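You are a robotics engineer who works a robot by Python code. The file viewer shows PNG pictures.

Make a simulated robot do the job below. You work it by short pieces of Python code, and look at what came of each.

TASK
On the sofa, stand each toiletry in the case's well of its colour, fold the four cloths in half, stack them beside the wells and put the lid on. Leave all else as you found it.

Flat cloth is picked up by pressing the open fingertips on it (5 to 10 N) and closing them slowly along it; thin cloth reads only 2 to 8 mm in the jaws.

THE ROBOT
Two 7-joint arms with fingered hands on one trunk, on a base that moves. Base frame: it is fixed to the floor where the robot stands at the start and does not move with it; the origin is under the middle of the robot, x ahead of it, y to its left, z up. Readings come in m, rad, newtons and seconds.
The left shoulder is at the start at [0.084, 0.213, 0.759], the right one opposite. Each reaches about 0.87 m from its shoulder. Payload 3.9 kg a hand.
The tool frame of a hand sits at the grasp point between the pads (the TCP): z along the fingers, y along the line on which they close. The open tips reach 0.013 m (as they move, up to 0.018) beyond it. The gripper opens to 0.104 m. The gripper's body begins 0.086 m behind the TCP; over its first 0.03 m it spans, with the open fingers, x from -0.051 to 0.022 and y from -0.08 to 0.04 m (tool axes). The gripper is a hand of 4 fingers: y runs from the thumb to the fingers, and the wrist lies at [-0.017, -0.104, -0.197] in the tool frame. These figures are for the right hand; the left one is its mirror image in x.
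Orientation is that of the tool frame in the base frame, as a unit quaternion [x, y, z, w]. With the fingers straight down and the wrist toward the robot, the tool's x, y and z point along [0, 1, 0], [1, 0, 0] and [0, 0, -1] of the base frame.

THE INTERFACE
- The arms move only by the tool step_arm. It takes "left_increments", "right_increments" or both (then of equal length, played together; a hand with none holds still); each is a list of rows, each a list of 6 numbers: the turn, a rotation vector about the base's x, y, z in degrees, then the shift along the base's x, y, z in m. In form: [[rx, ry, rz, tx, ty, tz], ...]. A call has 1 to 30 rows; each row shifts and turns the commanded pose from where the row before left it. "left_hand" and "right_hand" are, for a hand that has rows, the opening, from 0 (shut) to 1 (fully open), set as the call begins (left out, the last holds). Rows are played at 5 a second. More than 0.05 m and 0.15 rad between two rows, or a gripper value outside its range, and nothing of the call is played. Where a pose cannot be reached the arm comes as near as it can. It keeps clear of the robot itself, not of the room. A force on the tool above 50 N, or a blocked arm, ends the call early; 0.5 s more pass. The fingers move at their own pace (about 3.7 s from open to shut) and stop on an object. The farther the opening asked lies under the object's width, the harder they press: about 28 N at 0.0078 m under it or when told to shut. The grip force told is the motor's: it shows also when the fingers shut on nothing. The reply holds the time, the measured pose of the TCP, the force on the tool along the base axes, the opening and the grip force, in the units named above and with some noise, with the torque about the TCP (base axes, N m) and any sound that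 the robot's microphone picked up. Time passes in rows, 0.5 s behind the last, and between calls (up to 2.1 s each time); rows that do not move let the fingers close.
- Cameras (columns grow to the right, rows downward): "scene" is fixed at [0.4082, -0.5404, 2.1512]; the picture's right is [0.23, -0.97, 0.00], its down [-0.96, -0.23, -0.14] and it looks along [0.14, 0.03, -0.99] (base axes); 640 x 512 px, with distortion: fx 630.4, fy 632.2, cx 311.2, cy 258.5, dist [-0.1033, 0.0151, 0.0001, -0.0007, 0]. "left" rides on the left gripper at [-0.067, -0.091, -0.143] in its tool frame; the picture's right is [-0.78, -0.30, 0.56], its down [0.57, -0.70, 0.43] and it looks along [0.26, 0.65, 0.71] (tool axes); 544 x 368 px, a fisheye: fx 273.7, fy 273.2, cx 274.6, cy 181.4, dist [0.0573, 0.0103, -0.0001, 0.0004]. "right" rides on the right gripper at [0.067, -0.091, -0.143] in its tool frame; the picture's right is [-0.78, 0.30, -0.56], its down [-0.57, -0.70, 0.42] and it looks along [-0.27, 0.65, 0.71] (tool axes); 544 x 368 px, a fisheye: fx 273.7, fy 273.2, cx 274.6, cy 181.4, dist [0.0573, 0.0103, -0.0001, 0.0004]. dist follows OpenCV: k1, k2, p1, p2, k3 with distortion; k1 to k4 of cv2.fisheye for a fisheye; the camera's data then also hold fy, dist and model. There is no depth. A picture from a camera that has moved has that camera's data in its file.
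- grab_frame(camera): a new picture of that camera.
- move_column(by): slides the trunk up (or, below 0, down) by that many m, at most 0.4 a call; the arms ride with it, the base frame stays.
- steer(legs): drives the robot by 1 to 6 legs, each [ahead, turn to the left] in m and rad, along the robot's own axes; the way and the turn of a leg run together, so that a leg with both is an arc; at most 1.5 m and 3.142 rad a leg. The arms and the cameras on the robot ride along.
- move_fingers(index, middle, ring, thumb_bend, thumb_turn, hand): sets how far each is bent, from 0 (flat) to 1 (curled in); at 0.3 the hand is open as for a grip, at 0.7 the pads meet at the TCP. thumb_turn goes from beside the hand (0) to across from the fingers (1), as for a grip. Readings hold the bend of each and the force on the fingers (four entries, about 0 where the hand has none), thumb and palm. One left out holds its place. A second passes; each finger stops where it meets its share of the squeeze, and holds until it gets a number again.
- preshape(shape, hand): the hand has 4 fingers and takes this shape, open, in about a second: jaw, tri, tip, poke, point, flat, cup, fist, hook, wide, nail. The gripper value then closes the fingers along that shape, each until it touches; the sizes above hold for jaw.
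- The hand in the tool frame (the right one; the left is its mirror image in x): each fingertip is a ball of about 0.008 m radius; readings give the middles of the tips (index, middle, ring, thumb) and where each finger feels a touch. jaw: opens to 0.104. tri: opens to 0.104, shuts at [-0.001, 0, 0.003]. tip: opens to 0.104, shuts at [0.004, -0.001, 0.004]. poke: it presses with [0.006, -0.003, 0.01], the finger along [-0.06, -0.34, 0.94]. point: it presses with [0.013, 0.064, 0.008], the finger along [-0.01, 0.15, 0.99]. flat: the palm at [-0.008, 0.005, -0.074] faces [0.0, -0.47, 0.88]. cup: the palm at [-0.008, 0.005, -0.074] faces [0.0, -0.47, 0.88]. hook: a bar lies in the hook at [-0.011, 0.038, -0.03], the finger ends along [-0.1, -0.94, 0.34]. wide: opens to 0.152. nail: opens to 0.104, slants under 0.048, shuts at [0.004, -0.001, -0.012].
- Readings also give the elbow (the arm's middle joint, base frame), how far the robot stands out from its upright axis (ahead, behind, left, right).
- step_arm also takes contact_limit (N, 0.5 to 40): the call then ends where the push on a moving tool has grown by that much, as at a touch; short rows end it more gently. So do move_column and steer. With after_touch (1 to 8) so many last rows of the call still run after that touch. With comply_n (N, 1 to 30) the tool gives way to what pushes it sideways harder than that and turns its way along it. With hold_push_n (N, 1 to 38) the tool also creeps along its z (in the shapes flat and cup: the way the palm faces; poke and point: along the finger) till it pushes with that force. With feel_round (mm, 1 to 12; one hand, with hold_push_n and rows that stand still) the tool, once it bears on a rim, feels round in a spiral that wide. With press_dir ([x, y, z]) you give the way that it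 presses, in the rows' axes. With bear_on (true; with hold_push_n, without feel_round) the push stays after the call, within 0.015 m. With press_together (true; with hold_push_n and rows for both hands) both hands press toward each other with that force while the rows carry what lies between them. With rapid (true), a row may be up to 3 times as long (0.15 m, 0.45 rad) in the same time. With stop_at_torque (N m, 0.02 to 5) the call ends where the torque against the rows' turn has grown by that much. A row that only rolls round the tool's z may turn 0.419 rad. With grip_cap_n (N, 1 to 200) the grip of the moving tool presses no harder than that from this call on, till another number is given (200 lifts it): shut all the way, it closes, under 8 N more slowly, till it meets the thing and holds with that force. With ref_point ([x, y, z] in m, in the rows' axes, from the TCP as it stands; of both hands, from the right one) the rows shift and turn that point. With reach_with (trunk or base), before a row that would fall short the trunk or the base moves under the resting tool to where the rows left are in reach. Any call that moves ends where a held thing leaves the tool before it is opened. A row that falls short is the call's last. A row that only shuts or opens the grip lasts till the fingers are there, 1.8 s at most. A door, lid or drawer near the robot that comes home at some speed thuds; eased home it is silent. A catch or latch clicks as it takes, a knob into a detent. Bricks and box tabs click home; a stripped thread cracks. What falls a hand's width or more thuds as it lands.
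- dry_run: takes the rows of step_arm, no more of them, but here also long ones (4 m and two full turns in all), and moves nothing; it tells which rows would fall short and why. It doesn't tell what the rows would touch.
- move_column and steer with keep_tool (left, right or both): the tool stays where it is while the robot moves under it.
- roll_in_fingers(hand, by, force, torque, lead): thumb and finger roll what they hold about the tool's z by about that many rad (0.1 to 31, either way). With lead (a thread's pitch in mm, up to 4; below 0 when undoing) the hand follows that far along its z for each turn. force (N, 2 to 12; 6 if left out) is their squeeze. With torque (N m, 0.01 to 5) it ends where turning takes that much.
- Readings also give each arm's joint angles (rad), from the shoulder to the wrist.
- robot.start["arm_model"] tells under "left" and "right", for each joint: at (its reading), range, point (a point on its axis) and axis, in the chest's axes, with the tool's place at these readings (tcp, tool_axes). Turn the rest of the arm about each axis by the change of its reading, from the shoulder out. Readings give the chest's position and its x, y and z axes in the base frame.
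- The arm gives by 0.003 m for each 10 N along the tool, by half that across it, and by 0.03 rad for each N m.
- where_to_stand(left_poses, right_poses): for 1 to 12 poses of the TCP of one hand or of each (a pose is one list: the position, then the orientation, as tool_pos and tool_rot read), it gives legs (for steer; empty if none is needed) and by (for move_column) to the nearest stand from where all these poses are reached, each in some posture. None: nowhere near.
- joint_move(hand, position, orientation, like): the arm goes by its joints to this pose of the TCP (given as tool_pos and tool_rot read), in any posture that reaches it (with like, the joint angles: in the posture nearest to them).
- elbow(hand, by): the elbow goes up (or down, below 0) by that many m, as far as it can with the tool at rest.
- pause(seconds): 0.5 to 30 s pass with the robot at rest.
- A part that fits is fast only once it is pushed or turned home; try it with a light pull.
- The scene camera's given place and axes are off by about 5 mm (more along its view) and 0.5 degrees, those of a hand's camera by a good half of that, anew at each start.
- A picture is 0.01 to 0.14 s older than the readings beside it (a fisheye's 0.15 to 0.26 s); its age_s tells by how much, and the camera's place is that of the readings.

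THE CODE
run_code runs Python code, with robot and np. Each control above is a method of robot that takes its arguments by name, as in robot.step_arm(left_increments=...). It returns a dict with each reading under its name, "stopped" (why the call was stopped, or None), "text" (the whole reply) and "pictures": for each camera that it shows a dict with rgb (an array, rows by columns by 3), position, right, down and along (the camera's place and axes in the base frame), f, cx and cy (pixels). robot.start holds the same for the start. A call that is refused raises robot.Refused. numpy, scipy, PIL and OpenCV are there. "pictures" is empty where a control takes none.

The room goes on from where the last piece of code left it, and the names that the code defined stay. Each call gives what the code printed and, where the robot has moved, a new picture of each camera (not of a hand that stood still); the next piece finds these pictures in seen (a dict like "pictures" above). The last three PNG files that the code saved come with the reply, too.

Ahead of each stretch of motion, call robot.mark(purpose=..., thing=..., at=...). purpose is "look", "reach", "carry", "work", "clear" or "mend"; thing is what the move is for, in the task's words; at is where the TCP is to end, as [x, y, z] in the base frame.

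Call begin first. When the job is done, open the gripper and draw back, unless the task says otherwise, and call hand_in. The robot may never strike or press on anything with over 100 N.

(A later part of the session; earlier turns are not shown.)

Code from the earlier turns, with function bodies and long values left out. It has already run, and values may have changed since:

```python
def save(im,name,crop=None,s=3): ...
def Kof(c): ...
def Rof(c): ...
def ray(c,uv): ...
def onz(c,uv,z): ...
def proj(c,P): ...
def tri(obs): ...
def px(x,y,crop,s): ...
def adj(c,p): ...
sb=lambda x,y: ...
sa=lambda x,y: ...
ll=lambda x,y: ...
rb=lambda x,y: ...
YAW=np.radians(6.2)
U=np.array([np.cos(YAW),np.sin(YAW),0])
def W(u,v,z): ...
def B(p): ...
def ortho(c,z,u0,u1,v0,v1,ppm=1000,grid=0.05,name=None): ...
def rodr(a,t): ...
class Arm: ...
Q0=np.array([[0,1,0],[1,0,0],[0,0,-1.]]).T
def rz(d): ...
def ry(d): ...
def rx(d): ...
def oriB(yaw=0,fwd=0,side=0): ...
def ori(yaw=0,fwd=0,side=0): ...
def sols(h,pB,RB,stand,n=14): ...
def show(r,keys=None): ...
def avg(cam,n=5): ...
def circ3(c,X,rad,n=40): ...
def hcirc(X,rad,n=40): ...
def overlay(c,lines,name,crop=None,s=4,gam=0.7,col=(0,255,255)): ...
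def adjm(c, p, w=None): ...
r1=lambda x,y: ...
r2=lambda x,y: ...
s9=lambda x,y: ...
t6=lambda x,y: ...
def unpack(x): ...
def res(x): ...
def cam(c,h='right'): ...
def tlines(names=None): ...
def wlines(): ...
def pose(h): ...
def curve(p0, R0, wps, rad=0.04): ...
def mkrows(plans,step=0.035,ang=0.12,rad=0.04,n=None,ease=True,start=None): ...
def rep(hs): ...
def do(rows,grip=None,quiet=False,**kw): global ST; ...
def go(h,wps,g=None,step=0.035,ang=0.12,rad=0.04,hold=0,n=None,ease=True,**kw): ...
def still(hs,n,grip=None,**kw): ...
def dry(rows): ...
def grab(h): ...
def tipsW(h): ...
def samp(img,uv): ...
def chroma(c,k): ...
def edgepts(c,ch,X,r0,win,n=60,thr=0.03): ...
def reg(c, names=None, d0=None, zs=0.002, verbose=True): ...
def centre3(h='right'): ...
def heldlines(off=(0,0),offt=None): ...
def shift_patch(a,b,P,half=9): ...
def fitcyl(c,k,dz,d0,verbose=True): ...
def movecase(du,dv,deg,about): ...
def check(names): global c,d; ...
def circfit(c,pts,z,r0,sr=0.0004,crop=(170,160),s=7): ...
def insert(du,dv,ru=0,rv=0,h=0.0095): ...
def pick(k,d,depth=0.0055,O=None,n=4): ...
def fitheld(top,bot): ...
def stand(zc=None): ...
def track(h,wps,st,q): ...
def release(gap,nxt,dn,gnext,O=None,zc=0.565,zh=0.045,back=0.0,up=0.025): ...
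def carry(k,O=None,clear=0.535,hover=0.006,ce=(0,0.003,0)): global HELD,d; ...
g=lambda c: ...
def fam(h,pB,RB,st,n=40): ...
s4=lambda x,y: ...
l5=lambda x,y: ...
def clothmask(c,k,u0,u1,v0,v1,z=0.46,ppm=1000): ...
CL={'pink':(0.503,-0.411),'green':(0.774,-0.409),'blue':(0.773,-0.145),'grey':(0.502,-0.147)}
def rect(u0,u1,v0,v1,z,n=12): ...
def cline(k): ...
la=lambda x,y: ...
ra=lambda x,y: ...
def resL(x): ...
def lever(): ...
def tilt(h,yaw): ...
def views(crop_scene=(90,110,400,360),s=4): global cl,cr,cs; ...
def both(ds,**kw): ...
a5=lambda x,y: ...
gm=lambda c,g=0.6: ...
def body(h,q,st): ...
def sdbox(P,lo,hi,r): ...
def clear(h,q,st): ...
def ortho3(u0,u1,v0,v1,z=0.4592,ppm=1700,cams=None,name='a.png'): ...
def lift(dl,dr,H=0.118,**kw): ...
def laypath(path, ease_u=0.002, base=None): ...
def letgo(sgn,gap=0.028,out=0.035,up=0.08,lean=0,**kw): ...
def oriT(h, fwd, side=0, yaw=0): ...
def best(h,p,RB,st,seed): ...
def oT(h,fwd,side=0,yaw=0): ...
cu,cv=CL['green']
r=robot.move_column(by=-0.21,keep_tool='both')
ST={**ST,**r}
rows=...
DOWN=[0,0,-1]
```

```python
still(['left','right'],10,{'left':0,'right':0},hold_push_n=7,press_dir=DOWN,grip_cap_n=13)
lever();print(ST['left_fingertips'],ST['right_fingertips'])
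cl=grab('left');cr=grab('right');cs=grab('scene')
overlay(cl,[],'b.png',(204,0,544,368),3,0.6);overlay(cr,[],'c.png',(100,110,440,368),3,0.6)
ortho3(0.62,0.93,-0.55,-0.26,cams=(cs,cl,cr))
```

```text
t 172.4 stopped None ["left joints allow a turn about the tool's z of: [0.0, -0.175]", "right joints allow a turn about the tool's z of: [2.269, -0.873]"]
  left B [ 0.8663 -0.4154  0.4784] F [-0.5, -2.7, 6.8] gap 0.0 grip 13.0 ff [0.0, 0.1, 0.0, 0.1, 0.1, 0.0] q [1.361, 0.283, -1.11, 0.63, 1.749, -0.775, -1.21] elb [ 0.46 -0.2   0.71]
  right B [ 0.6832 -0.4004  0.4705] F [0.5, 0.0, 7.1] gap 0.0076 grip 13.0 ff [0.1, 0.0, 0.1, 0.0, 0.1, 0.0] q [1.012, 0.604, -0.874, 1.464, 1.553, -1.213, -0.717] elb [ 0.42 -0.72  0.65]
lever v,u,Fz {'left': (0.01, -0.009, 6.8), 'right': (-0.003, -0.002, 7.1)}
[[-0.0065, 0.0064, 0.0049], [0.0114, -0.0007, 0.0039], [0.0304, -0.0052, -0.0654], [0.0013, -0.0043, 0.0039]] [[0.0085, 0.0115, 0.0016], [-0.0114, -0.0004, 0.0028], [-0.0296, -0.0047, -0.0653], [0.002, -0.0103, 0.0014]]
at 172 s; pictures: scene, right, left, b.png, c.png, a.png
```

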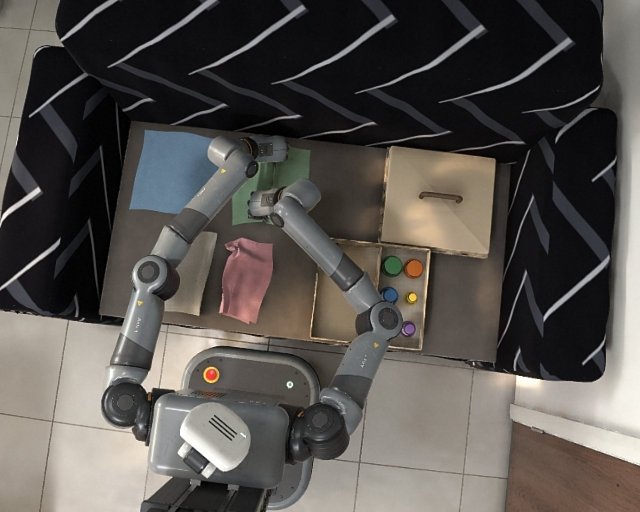

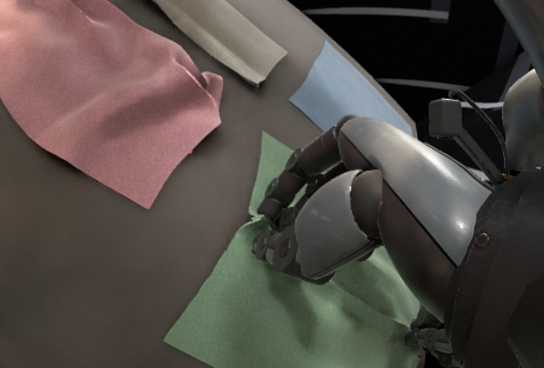

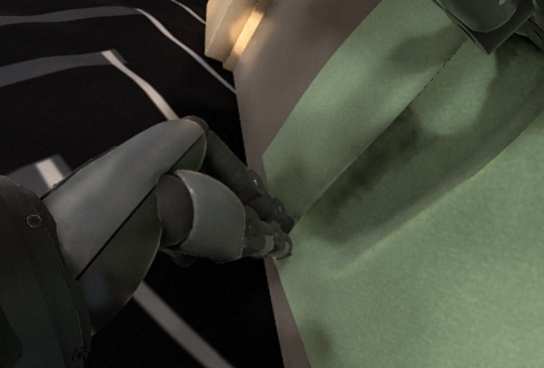

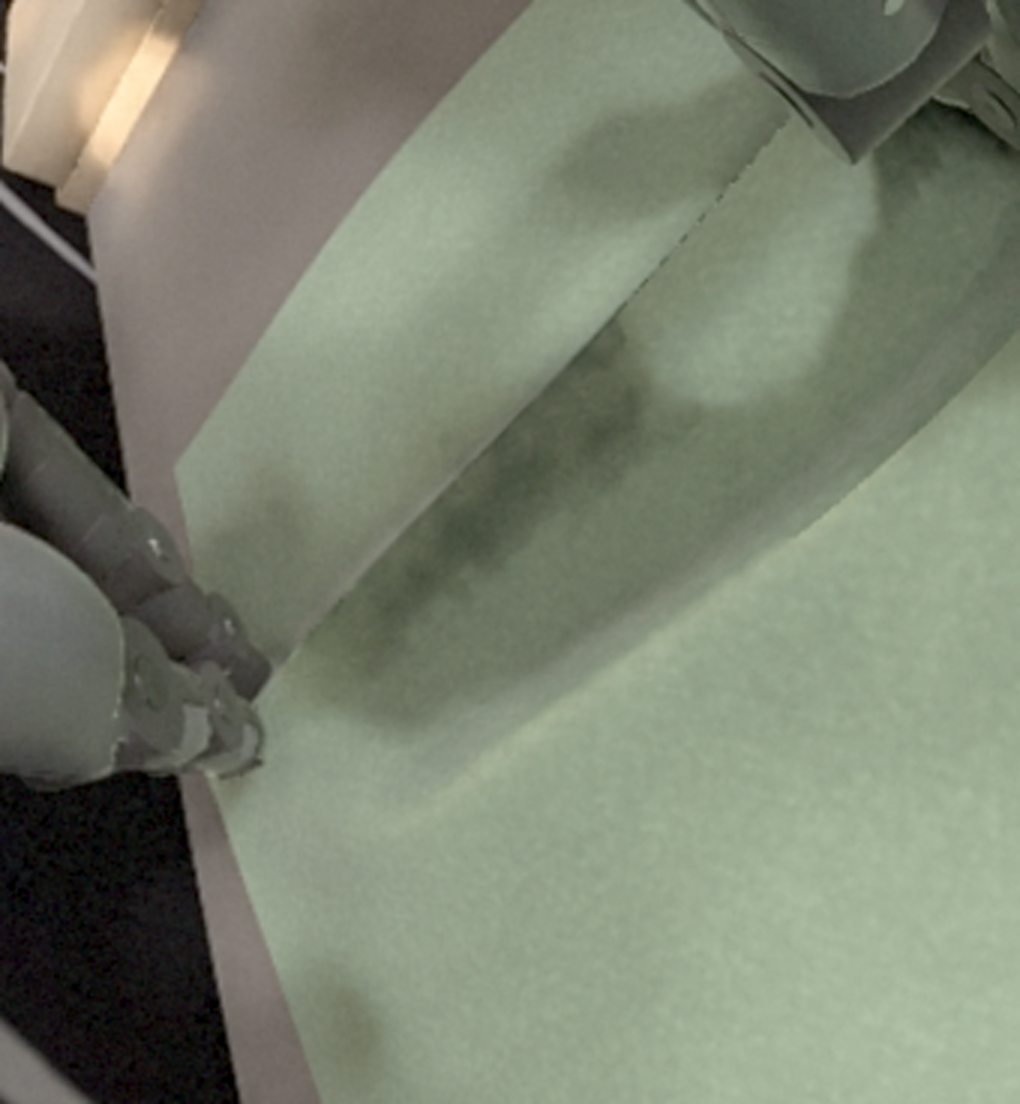

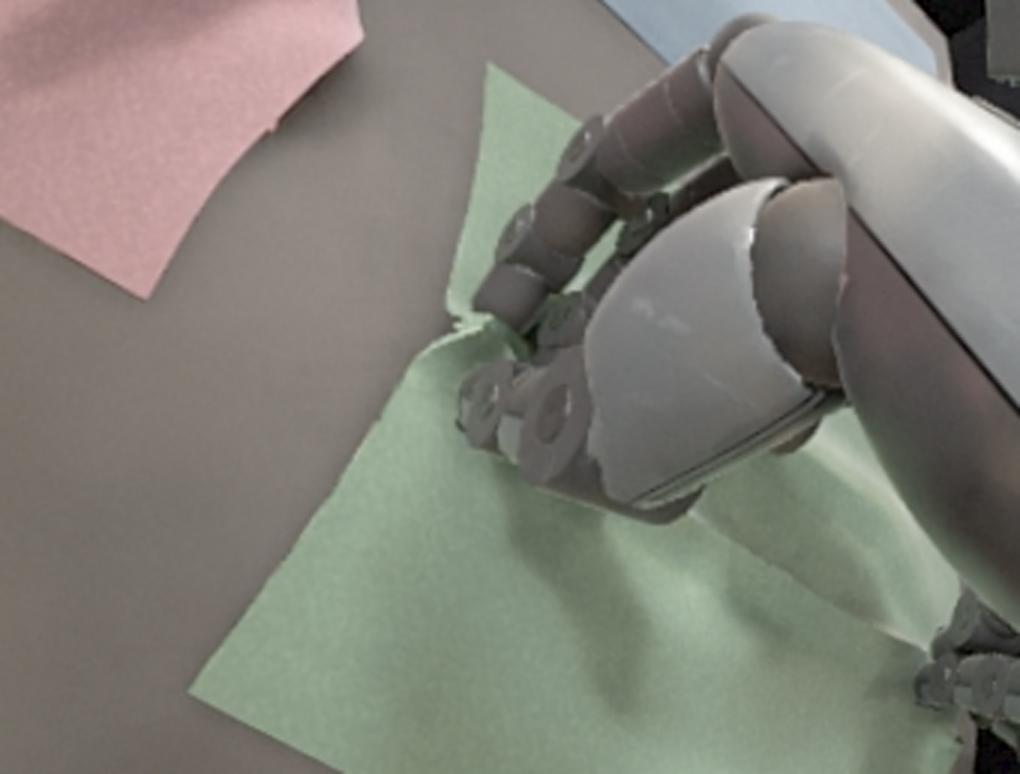

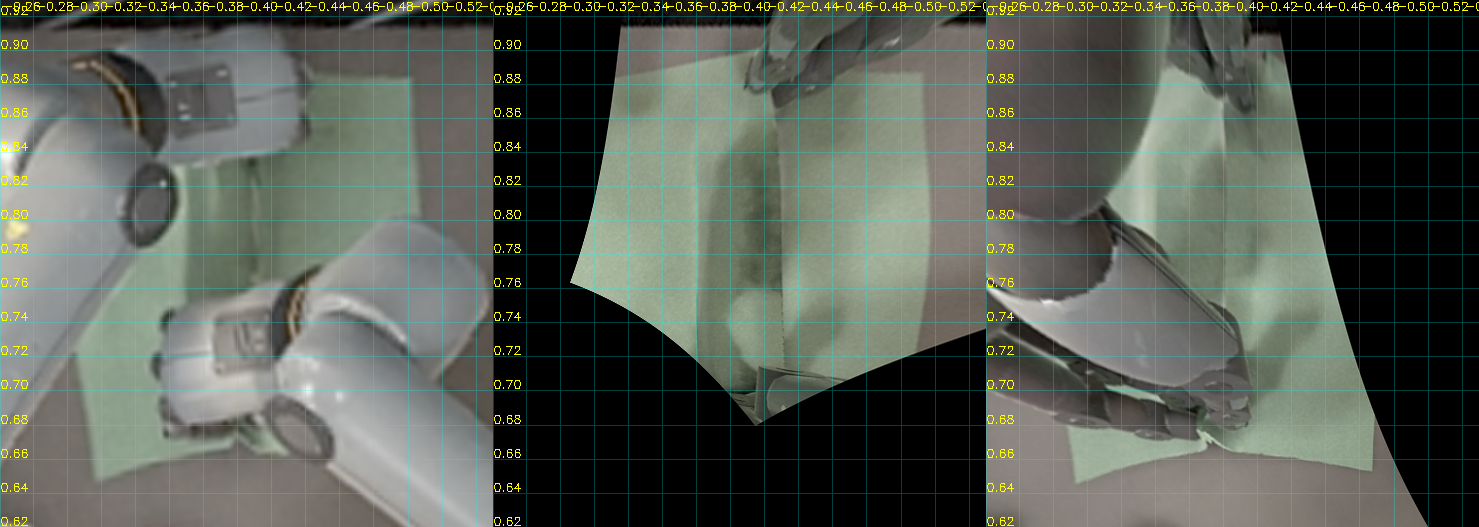

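```python
robot.mark(purpose='mend',thing='green cloth',at=list(W(0.80,-0.412,0.476)))
still(['left'],3,{'left':0.47},quiet=True)
OLn=rz(np.degrees(YAW))@ry(-4)@rz(-83)@Q0
rows=mkrows({'left':[(W(0.862,-0.414,0.505),None),(W(0.80,-0.413,0.522),OLn)],'right':[(W(0.680,-0.401,0.50),None),(W(0.62,-0.401,0.515),None)]},step=0.014,ang=0.06,rad=0.02)
dry(rows)
do(rows)
print(ST['right_fingertips'])
cl=grab('left');cr=grab('right');cs=grab('scene')
overlay(cl,[],'b.png',(204,0,544,368),3,0.6);overlay(cr,[],'c.png',(100,110,440,368),3,0.6)
ortho3(0.57,0.88,-0.55,-0.26,0.462,cams=(cs,cl,cr))
```

```text
every row is in reach
left fingertips at the last pose, as now bent (base frame): [[0.838, -0.355, 0.513], [0.858, -0.351, 0.514], [0.864, -0.309, 0.573], [0.833, -0.289, 0.514]]
right fingertips at the last pose, as now bent (base frame): [[0.65, -0.322, 0.508], [0.671, -0.333, 0.507], [0.69, -0.334, 0.575], [0.659, -0.343, 0.509]]
t 178.0 stopped None ["left joints allow a turn about the tool's z of: [0.0, -1.396]", "right joints allow a turn about the tool's z of: [2.618, -1.222]"]
  left B [ 0.7997 -0.4114  0.5174] F [0.3, 0.0, 0.2] gap 0.0491 grip 0.1 ff [0.0, 0.0, 0.0, 0.0, 0.0, 0.0] q [1.428, 0.358, -1.08, 0.721, 1.831, -1.141, -0.967] elb [ 0.46 -0.18  0.74]
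  right B [ 0.6201 -0.4024  0.5101] F [0.1, 0.2, -0.7] gap 0.0065 grip 12.8 ff [0.1, 0.0, 0.1, 0.0, 0.0, 0.0] q [0.939, 0.75, -0.826, 1.813, 1.532, -1.237, -0.506] elb [ 0.4  -0.76  0.66]
[[0.0085, 0.0115, 0.0016], [-0.0105, -0.0009, 0.0043], [-0.0296, -0.0047, -0.0653], [0.0028, -0.0062, -0.0002]]
at 178 s; pictures: scene, right, left, b.png, c.png, a.png
```

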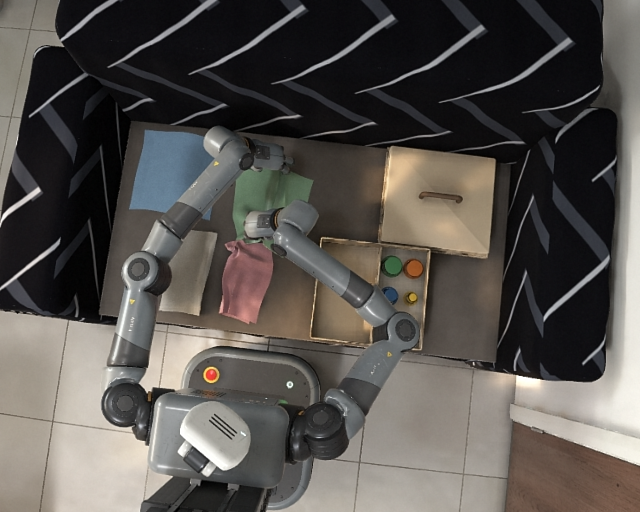

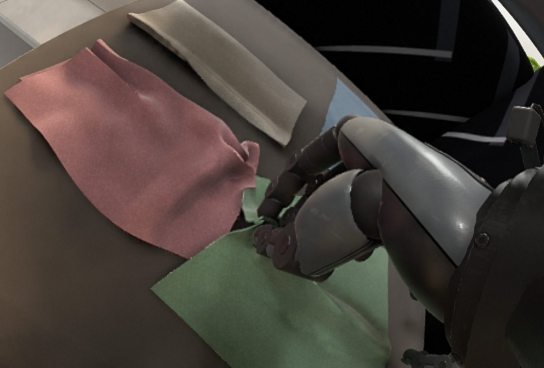

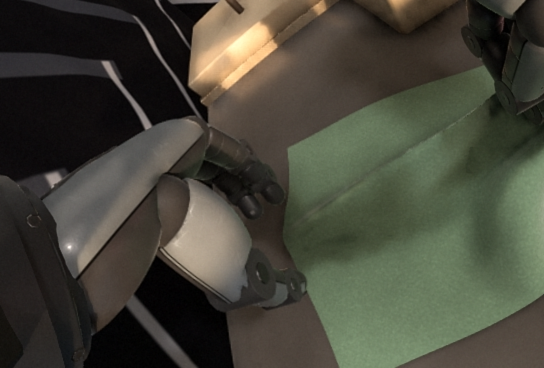

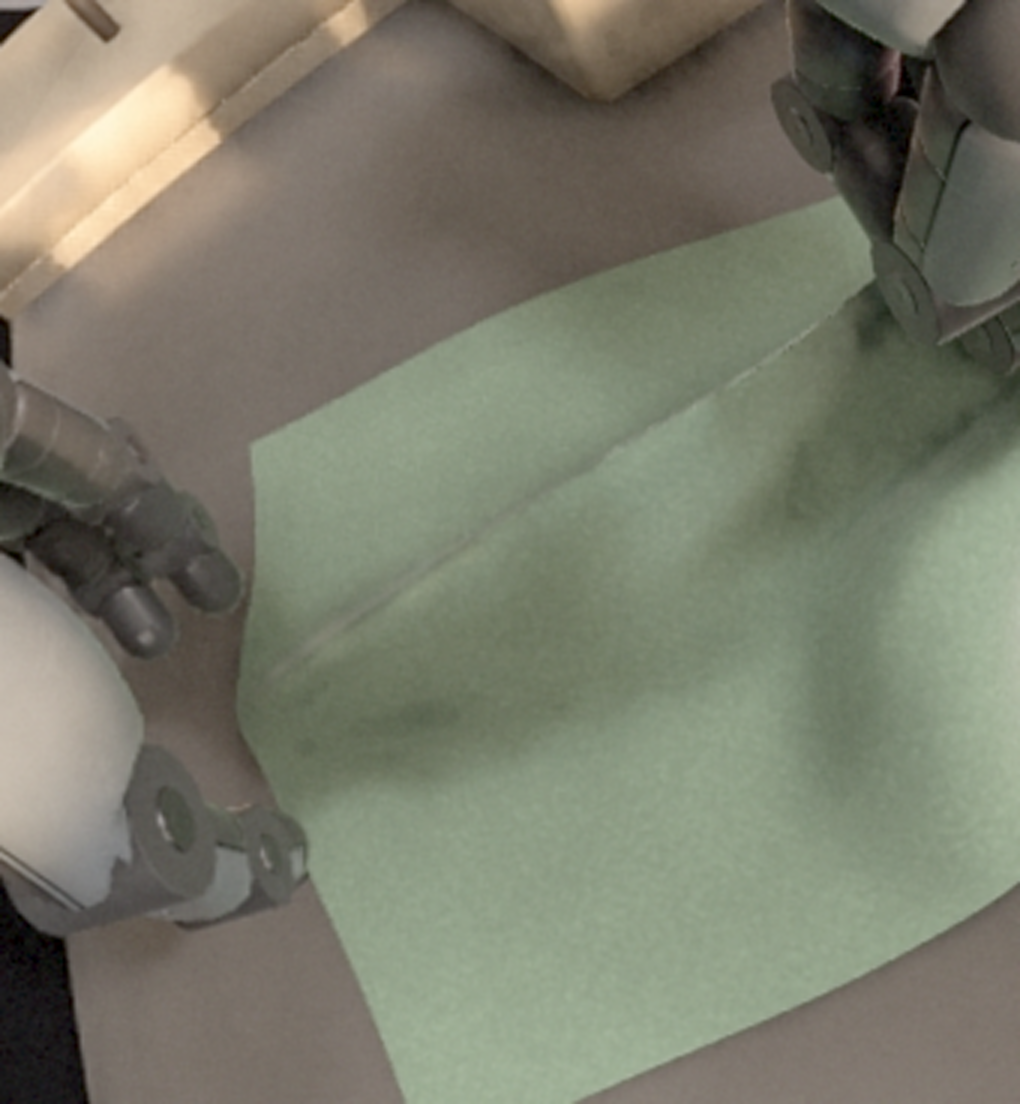

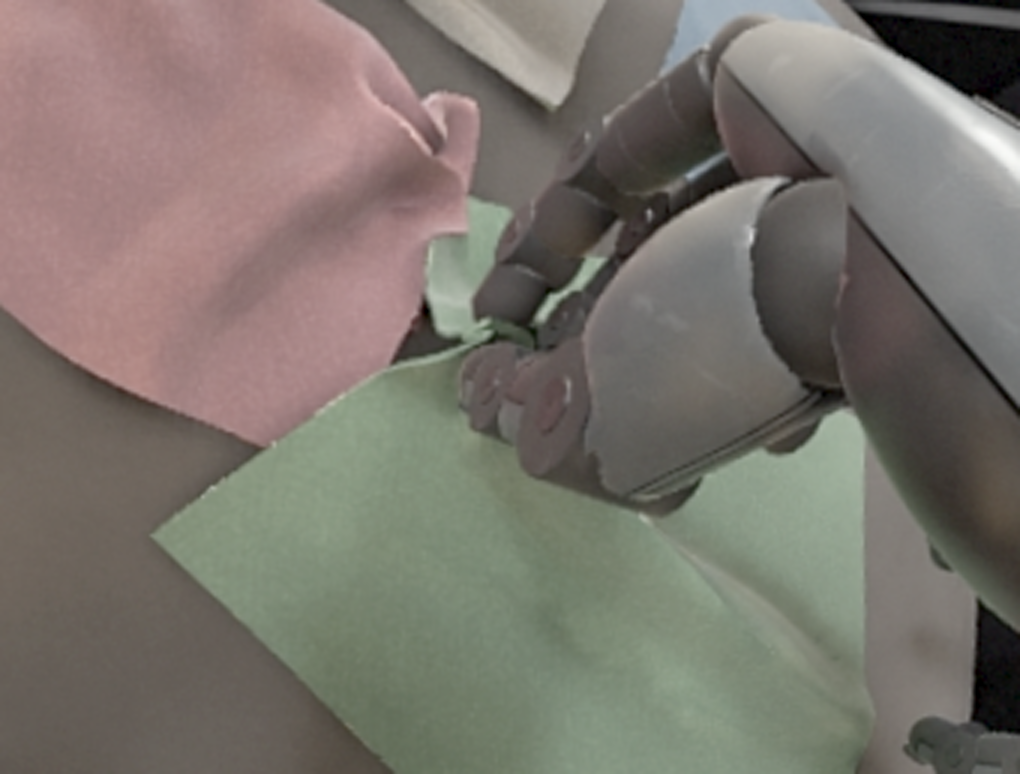

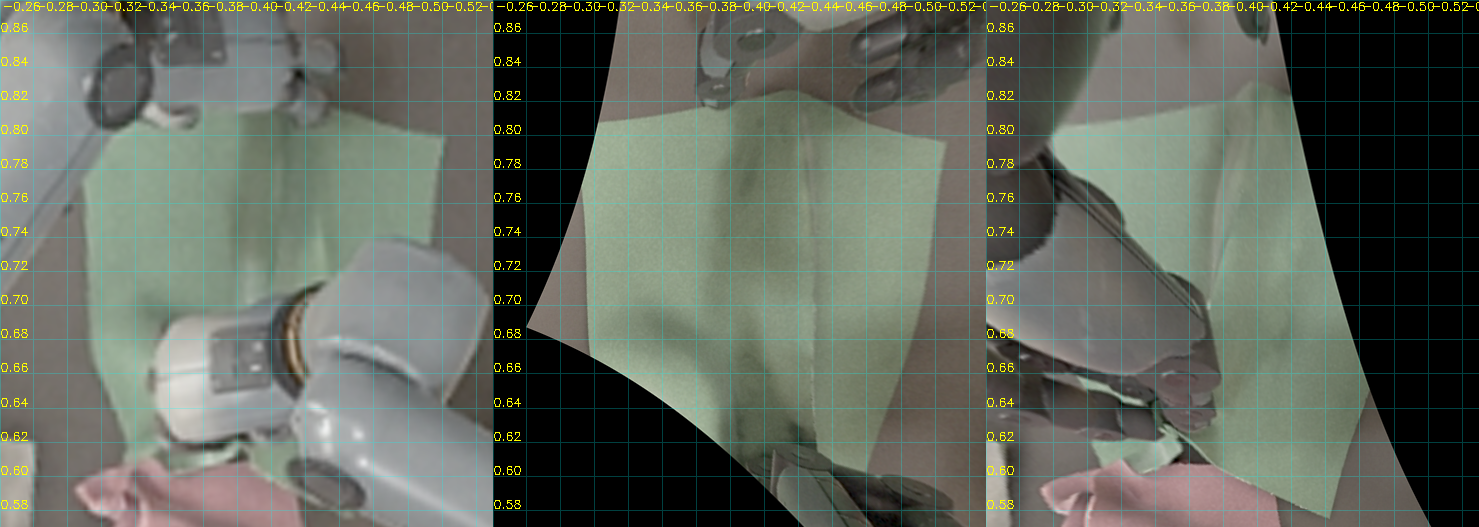

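```python
views()
rep(['left','right'])
print(B(tipsW('left')).round(4)); print(B(tipsW('right')).round(4))
```

```text
left B [ 0.7997 -0.4114  0.5174] F [0.3, 0.0, 0.2] gap 0.0491 grip 0.1 ff [0.0, 0.0, 0.0, 0.0, 0.0, 0.0] q [1.428, 0.358, -1.08, 0.721, 1.831, -1.141, -0.967] elb [ 0.46 -0.18  0.74]
  right B [ 0.6201 -0.4024  0.5101] F [0.1, 0.2, -0.7] gap 0.0065 grip 12.8 ff [0.1, 0.0, 0.1, 0.0, 0.0, 0.0] q [0.939, 0.75, -0.826, 1.813, 1.532, -1.237, -0.506] elb [ 0.4  -0.76  0.66]
[[ 0.7938 -0.4449  0.512 ]
 [ 0.8146 -0.4416  0.5142]
 [ 0.8248 -0.4014  0.5732]
 [ 0.7968 -0.3767  0.5148]]
[[ 0.6115 -0.3909  0.5086]
 [ 0.6305 -0.4033  0.5057]
 [ 0.6501 -0.4071  0.5752]
 [ 0.6173 -0.4086  0.5103]]
at 178 s; pictures: a.png, b.png, c.png
```

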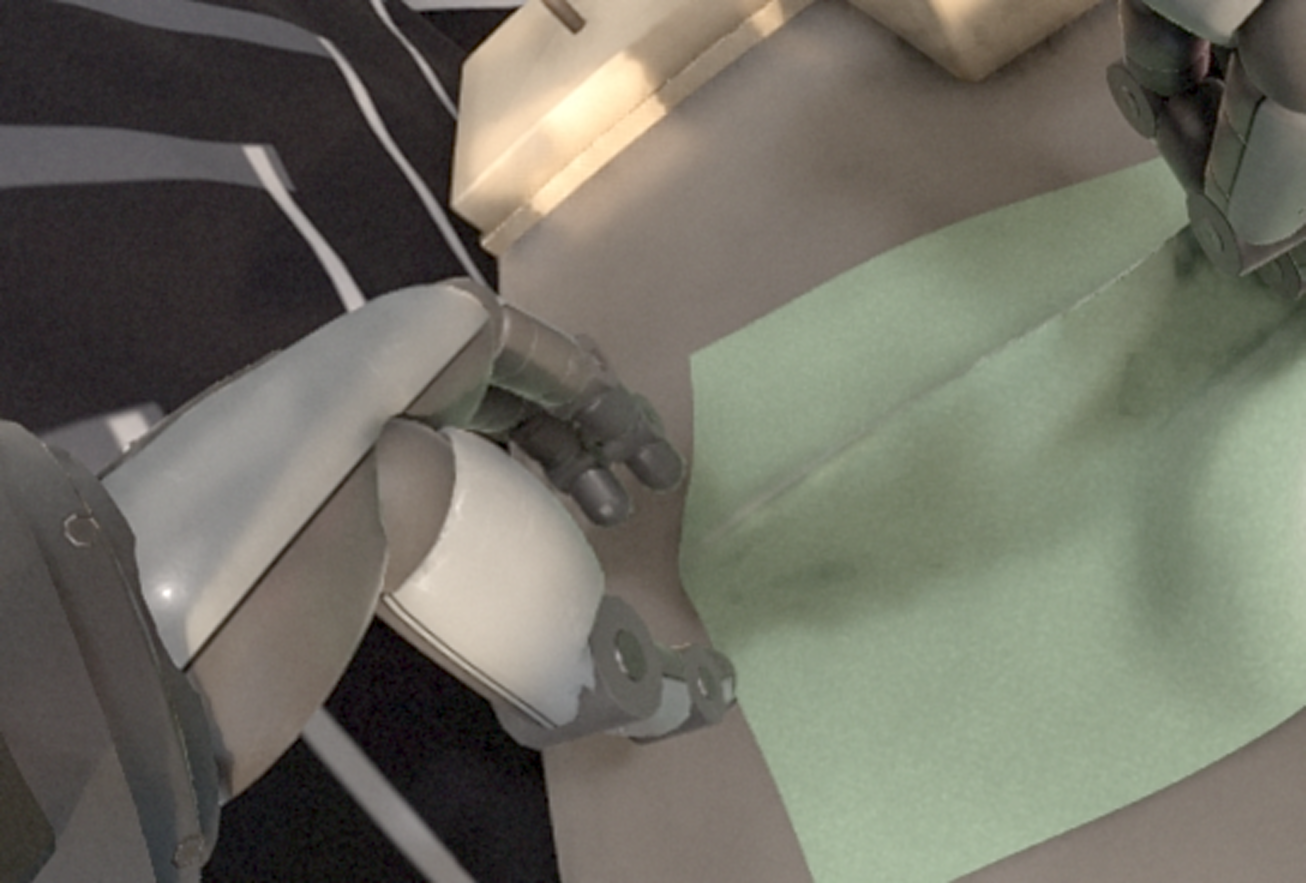

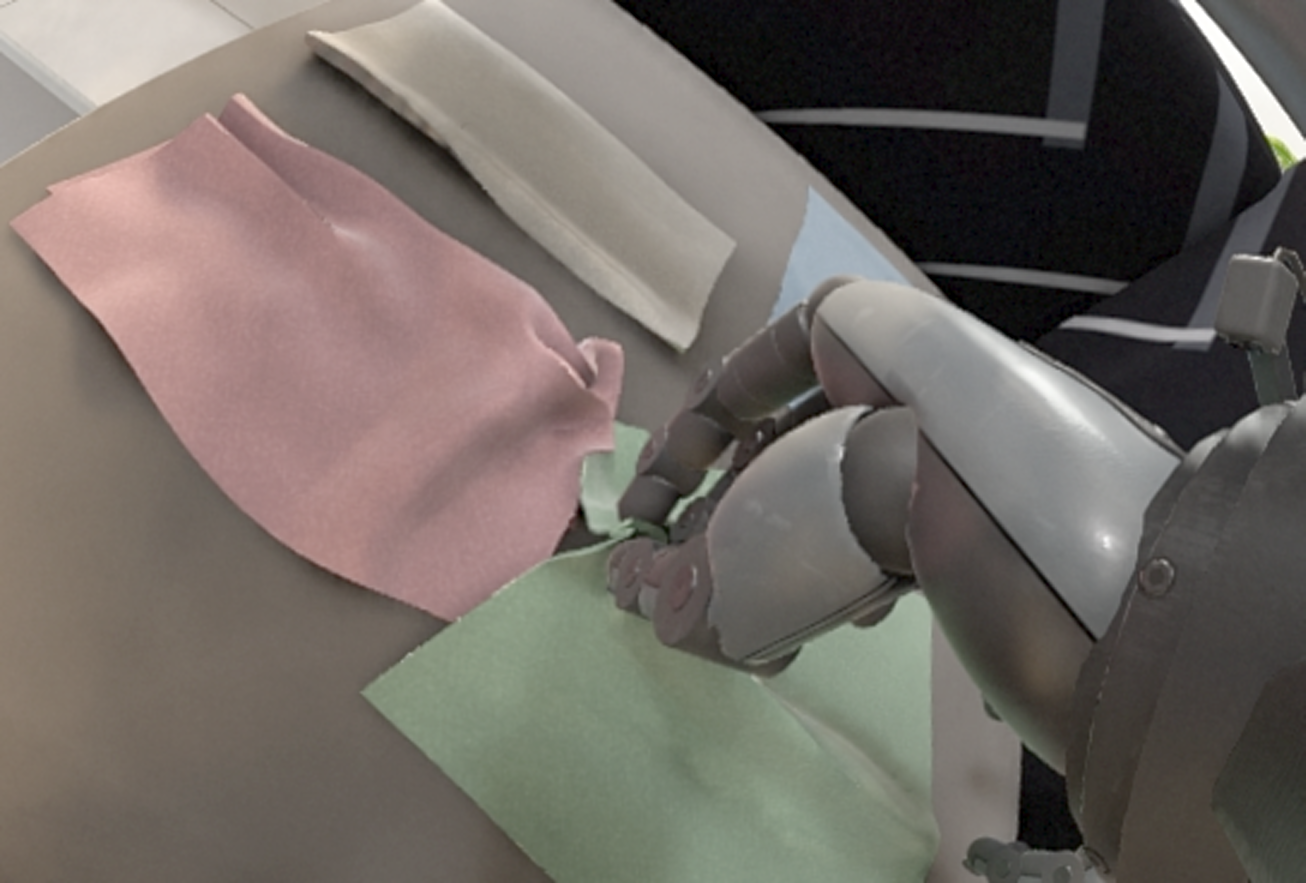

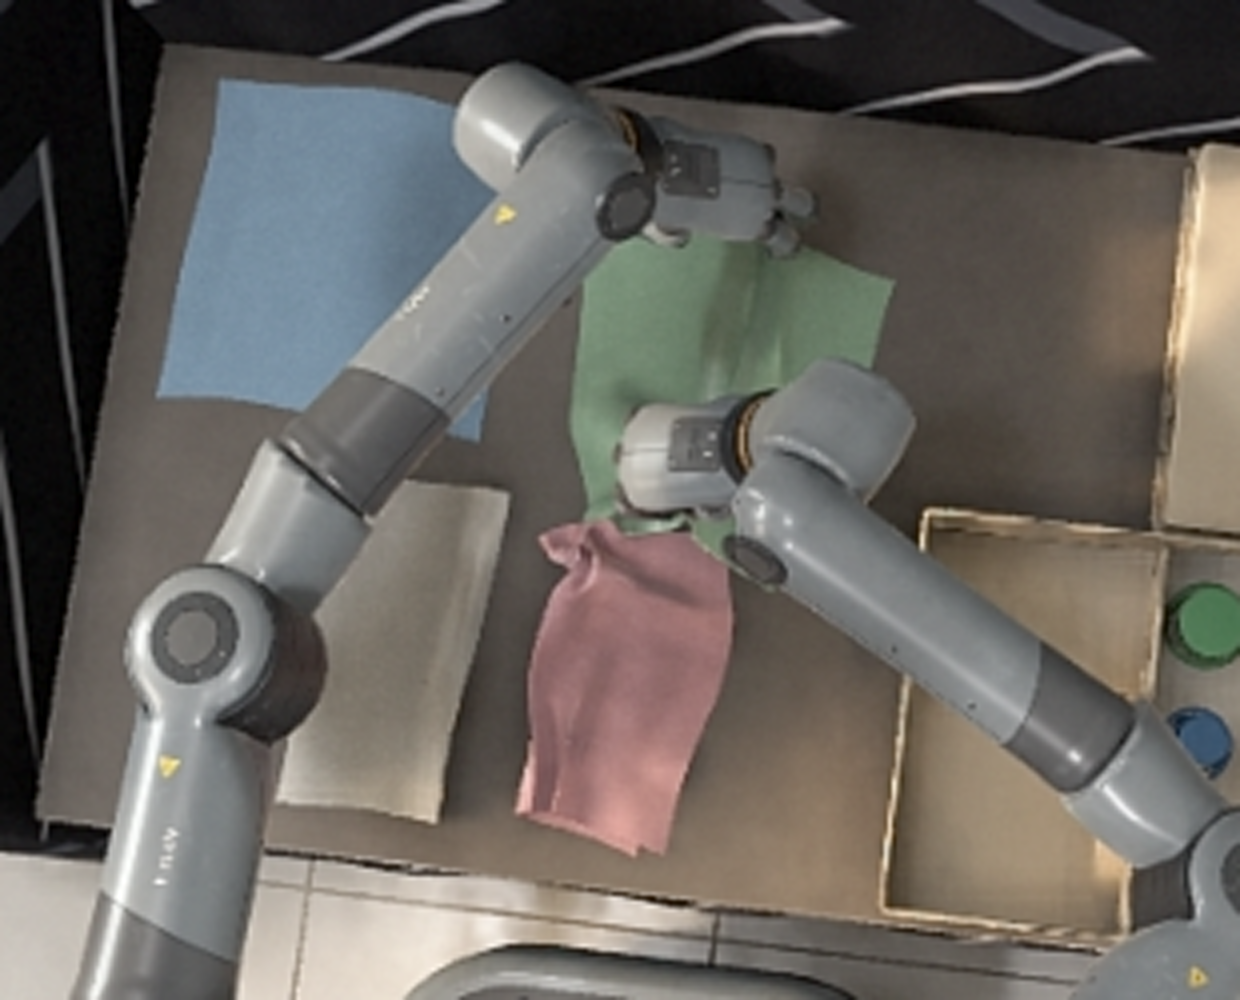

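```python
tgt=W(0.796,-0.4185,0.481)
robot.mark(purpose="reach",thing="green cloth",at=list(map(float,tgt)))
go('left',[(W(0.797,-0.4185,0.497),OLn),(tgt,OLn)],step=0.012,rad=0.01)
print(B(tipsW('left')).round(4))
still(['left'],5,hold_push_n=6,press_dir=DOWN)
print(B(tipsW('left')).round(4))
views()
```

```text
t 179.5 stopped None ["left joints allow a turn about the tool's z of: [0.0, -0.873]"]
  left B [ 0.7965 -0.4186  0.4811] F [0.1, 0.0, 0.4] gap 0.0491 grip 0.1 ff [0.1, 0.0, 0.0, 0.1, 0.1, 0.0] q [1.379, 0.312, -1.075, 0.684, 1.808, -1.096, -1.004] elb [ 0.46 -0.19  0.72]
[[ 0.7905 -0.4522  0.476 ]
 [ 0.8113 -0.4488  0.4782]
 [ 0.8215 -0.4081  0.5368]
 [ 0.7935 -0.3839  0.4782]]
t 180.7 stopped None ["left joints allow a turn about the tool's z of: [0.0, -0.698]"]
  left B [ 0.7963 -0.4183  0.4755] F [-0.1, 0.0, 4.4] gap 0.0491 grip 0.0 ff [0.0, 0.0, 0.0, 0.0, 0.9, 0.0] q [1.368, 0.304, -1.068, 0.672, 1.806, -1.091, -1.018] elb [ 0.46 -0.19  0.72]
[[ 0.7904 -0.452   0.4706]
 [ 0.8111 -0.4486  0.4728]
 [ 0.8212 -0.4076  0.5312]
 [ 0.7933 -0.3837  0.4724]]
at 181 s; pictures: scene, left, a.png, b.png, c.png
```

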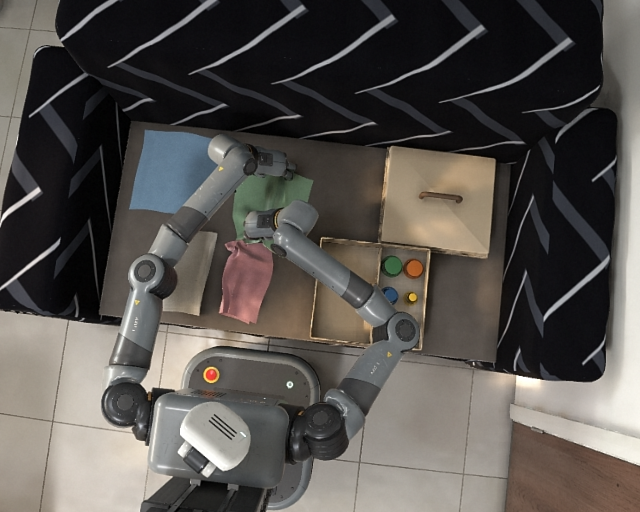

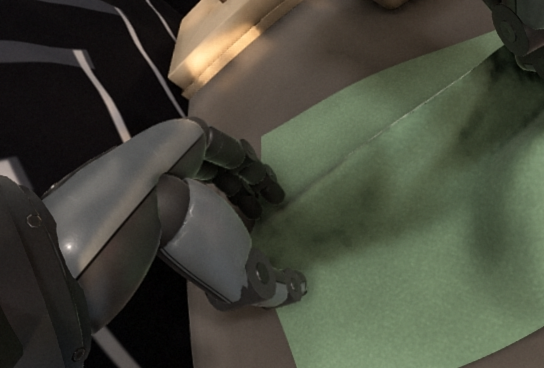

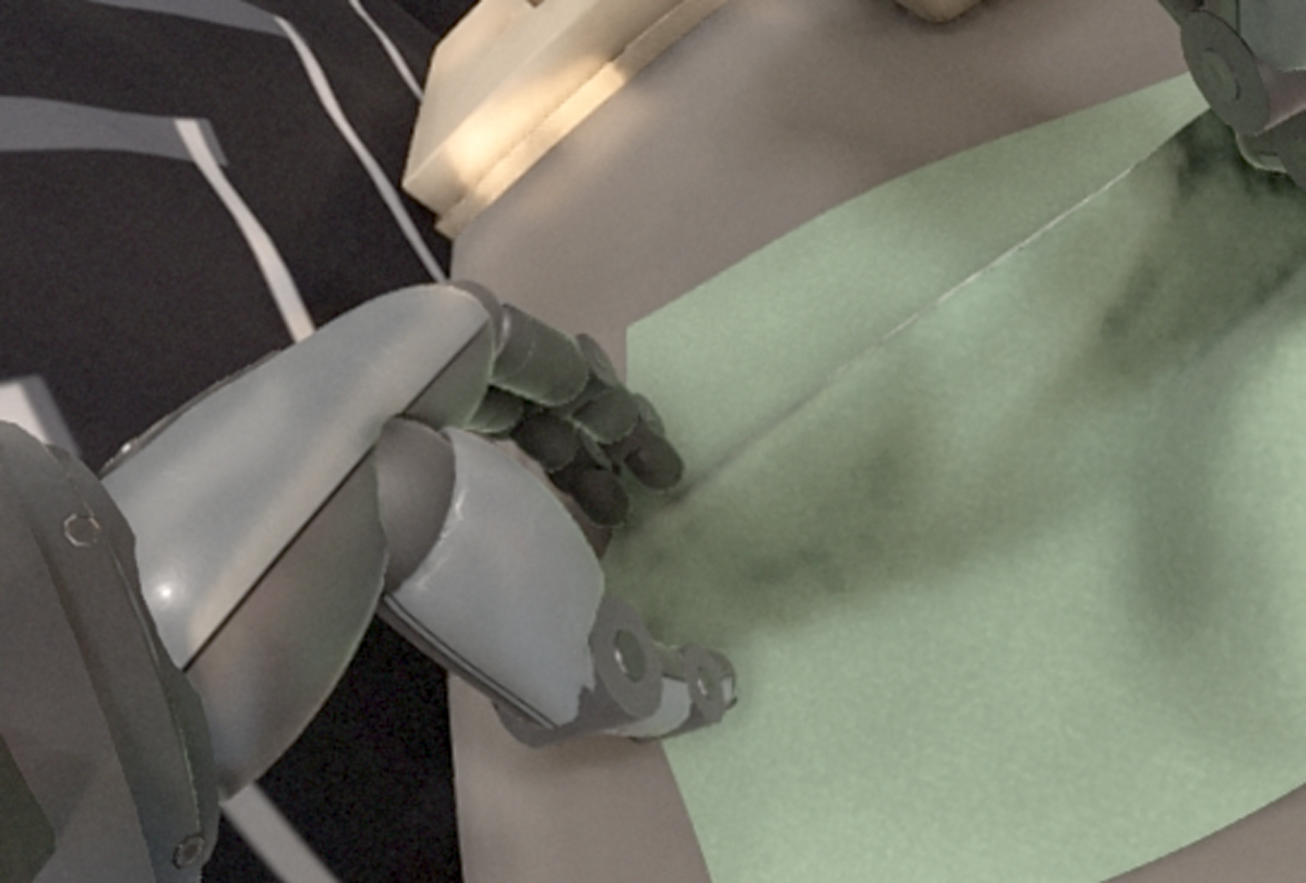

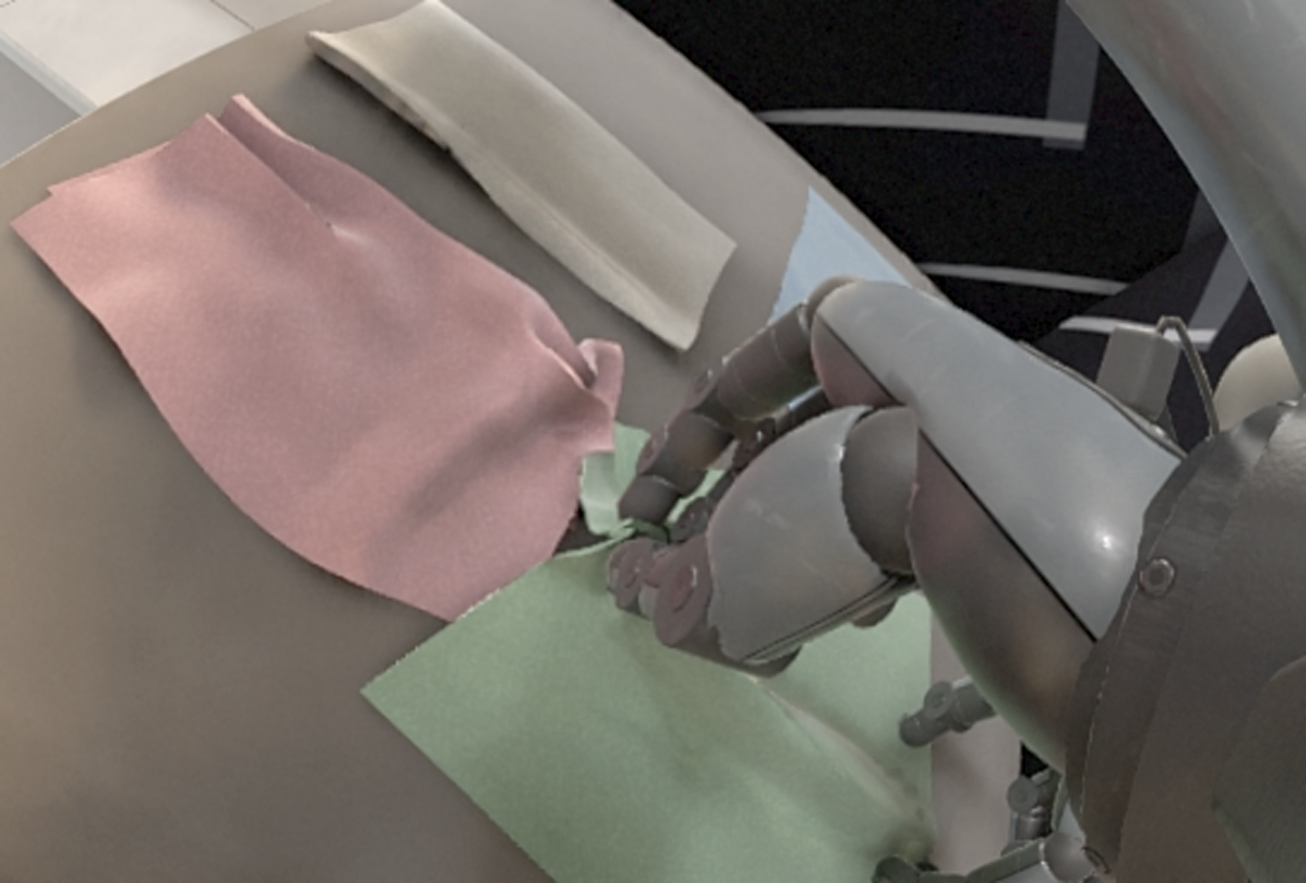

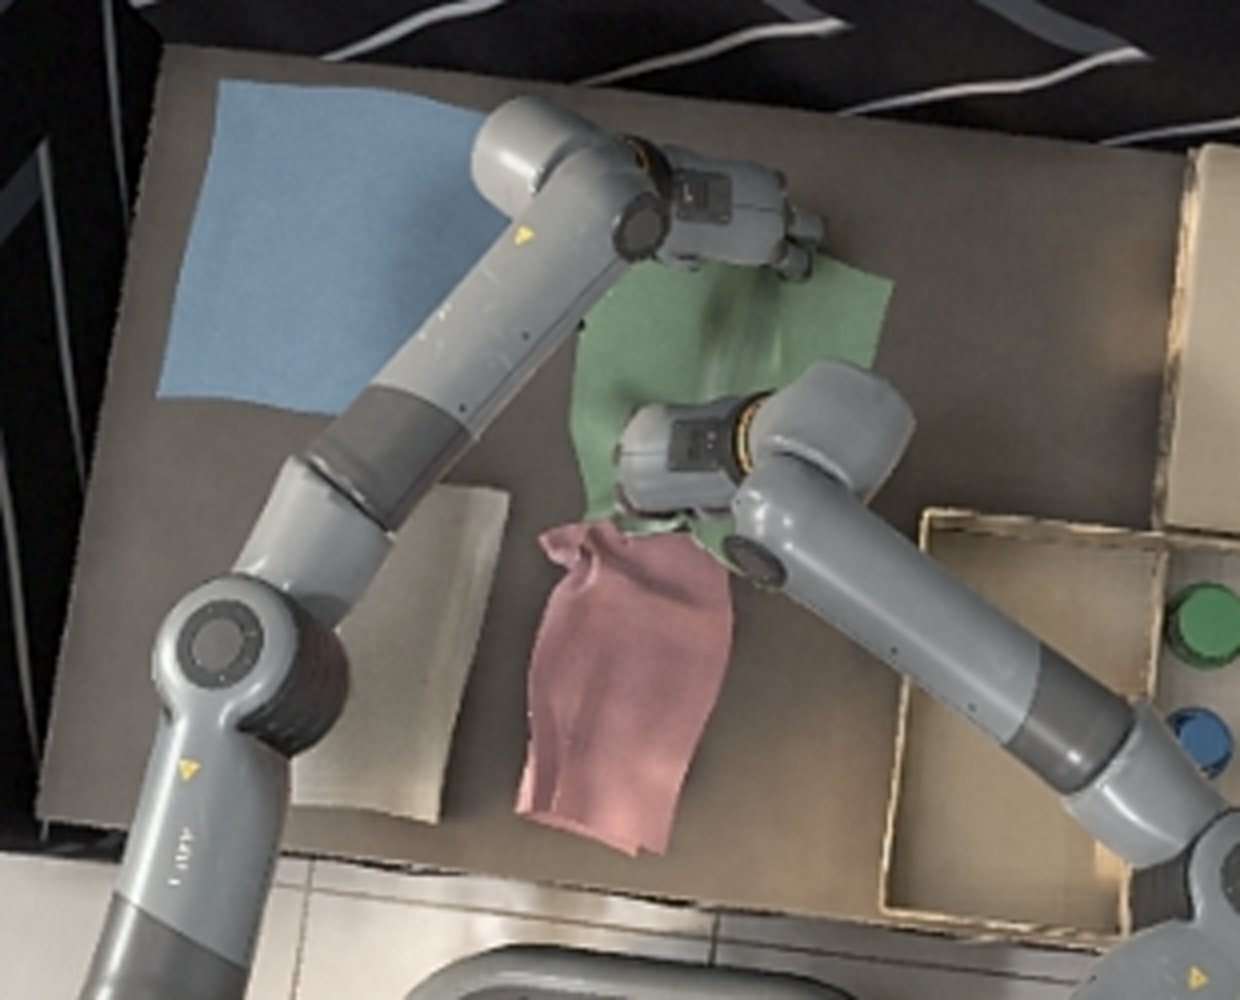

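```python
print(ST.get('left_touch'));lever()
still(['left'],10,{'left':0},hold_push_n=6,grip_cap_n=13,press_dir=DOWN)
print(B(tipsW('left')).round(4));lever()
views()
```

```text
[None, None, None, [-0.0035, -0.0378, 0.0129]]
lever v,u,Fz {'left': (-0.015, -0.013, 4.4), 'right': (0.006, 0.101, -0.6)}
t 185.4 stopped None ["left joints allow a turn about the tool's z of: [0.0, -0.698]"]
  left B [ 0.7966 -0.419   0.4765] F [-1.3, -0.9, 5.9] gap 0.0 grip 13.0 ff [0.0, 0.0, 0.0, 0.1, 0.0, 0.0] q [1.372, 0.304, -1.07, 0.674, 1.805, -1.091, -1.014] elb [ 0.46 -0.19  0.72]
[[ 0.7912 -0.4372  0.4744]
 [ 0.8083 -0.4216  0.4717]
 [ 0.821  -0.4102  0.5431]
 [ 0.7947 -0.4179  0.4741]]
lever v,u,Fz {'left': (0.002, 0.009, 5.9), 'right': (-0.013, 0.029, -1.0)}
at 185 s; pictures: scene, left, a.png, b.png, c.png
```

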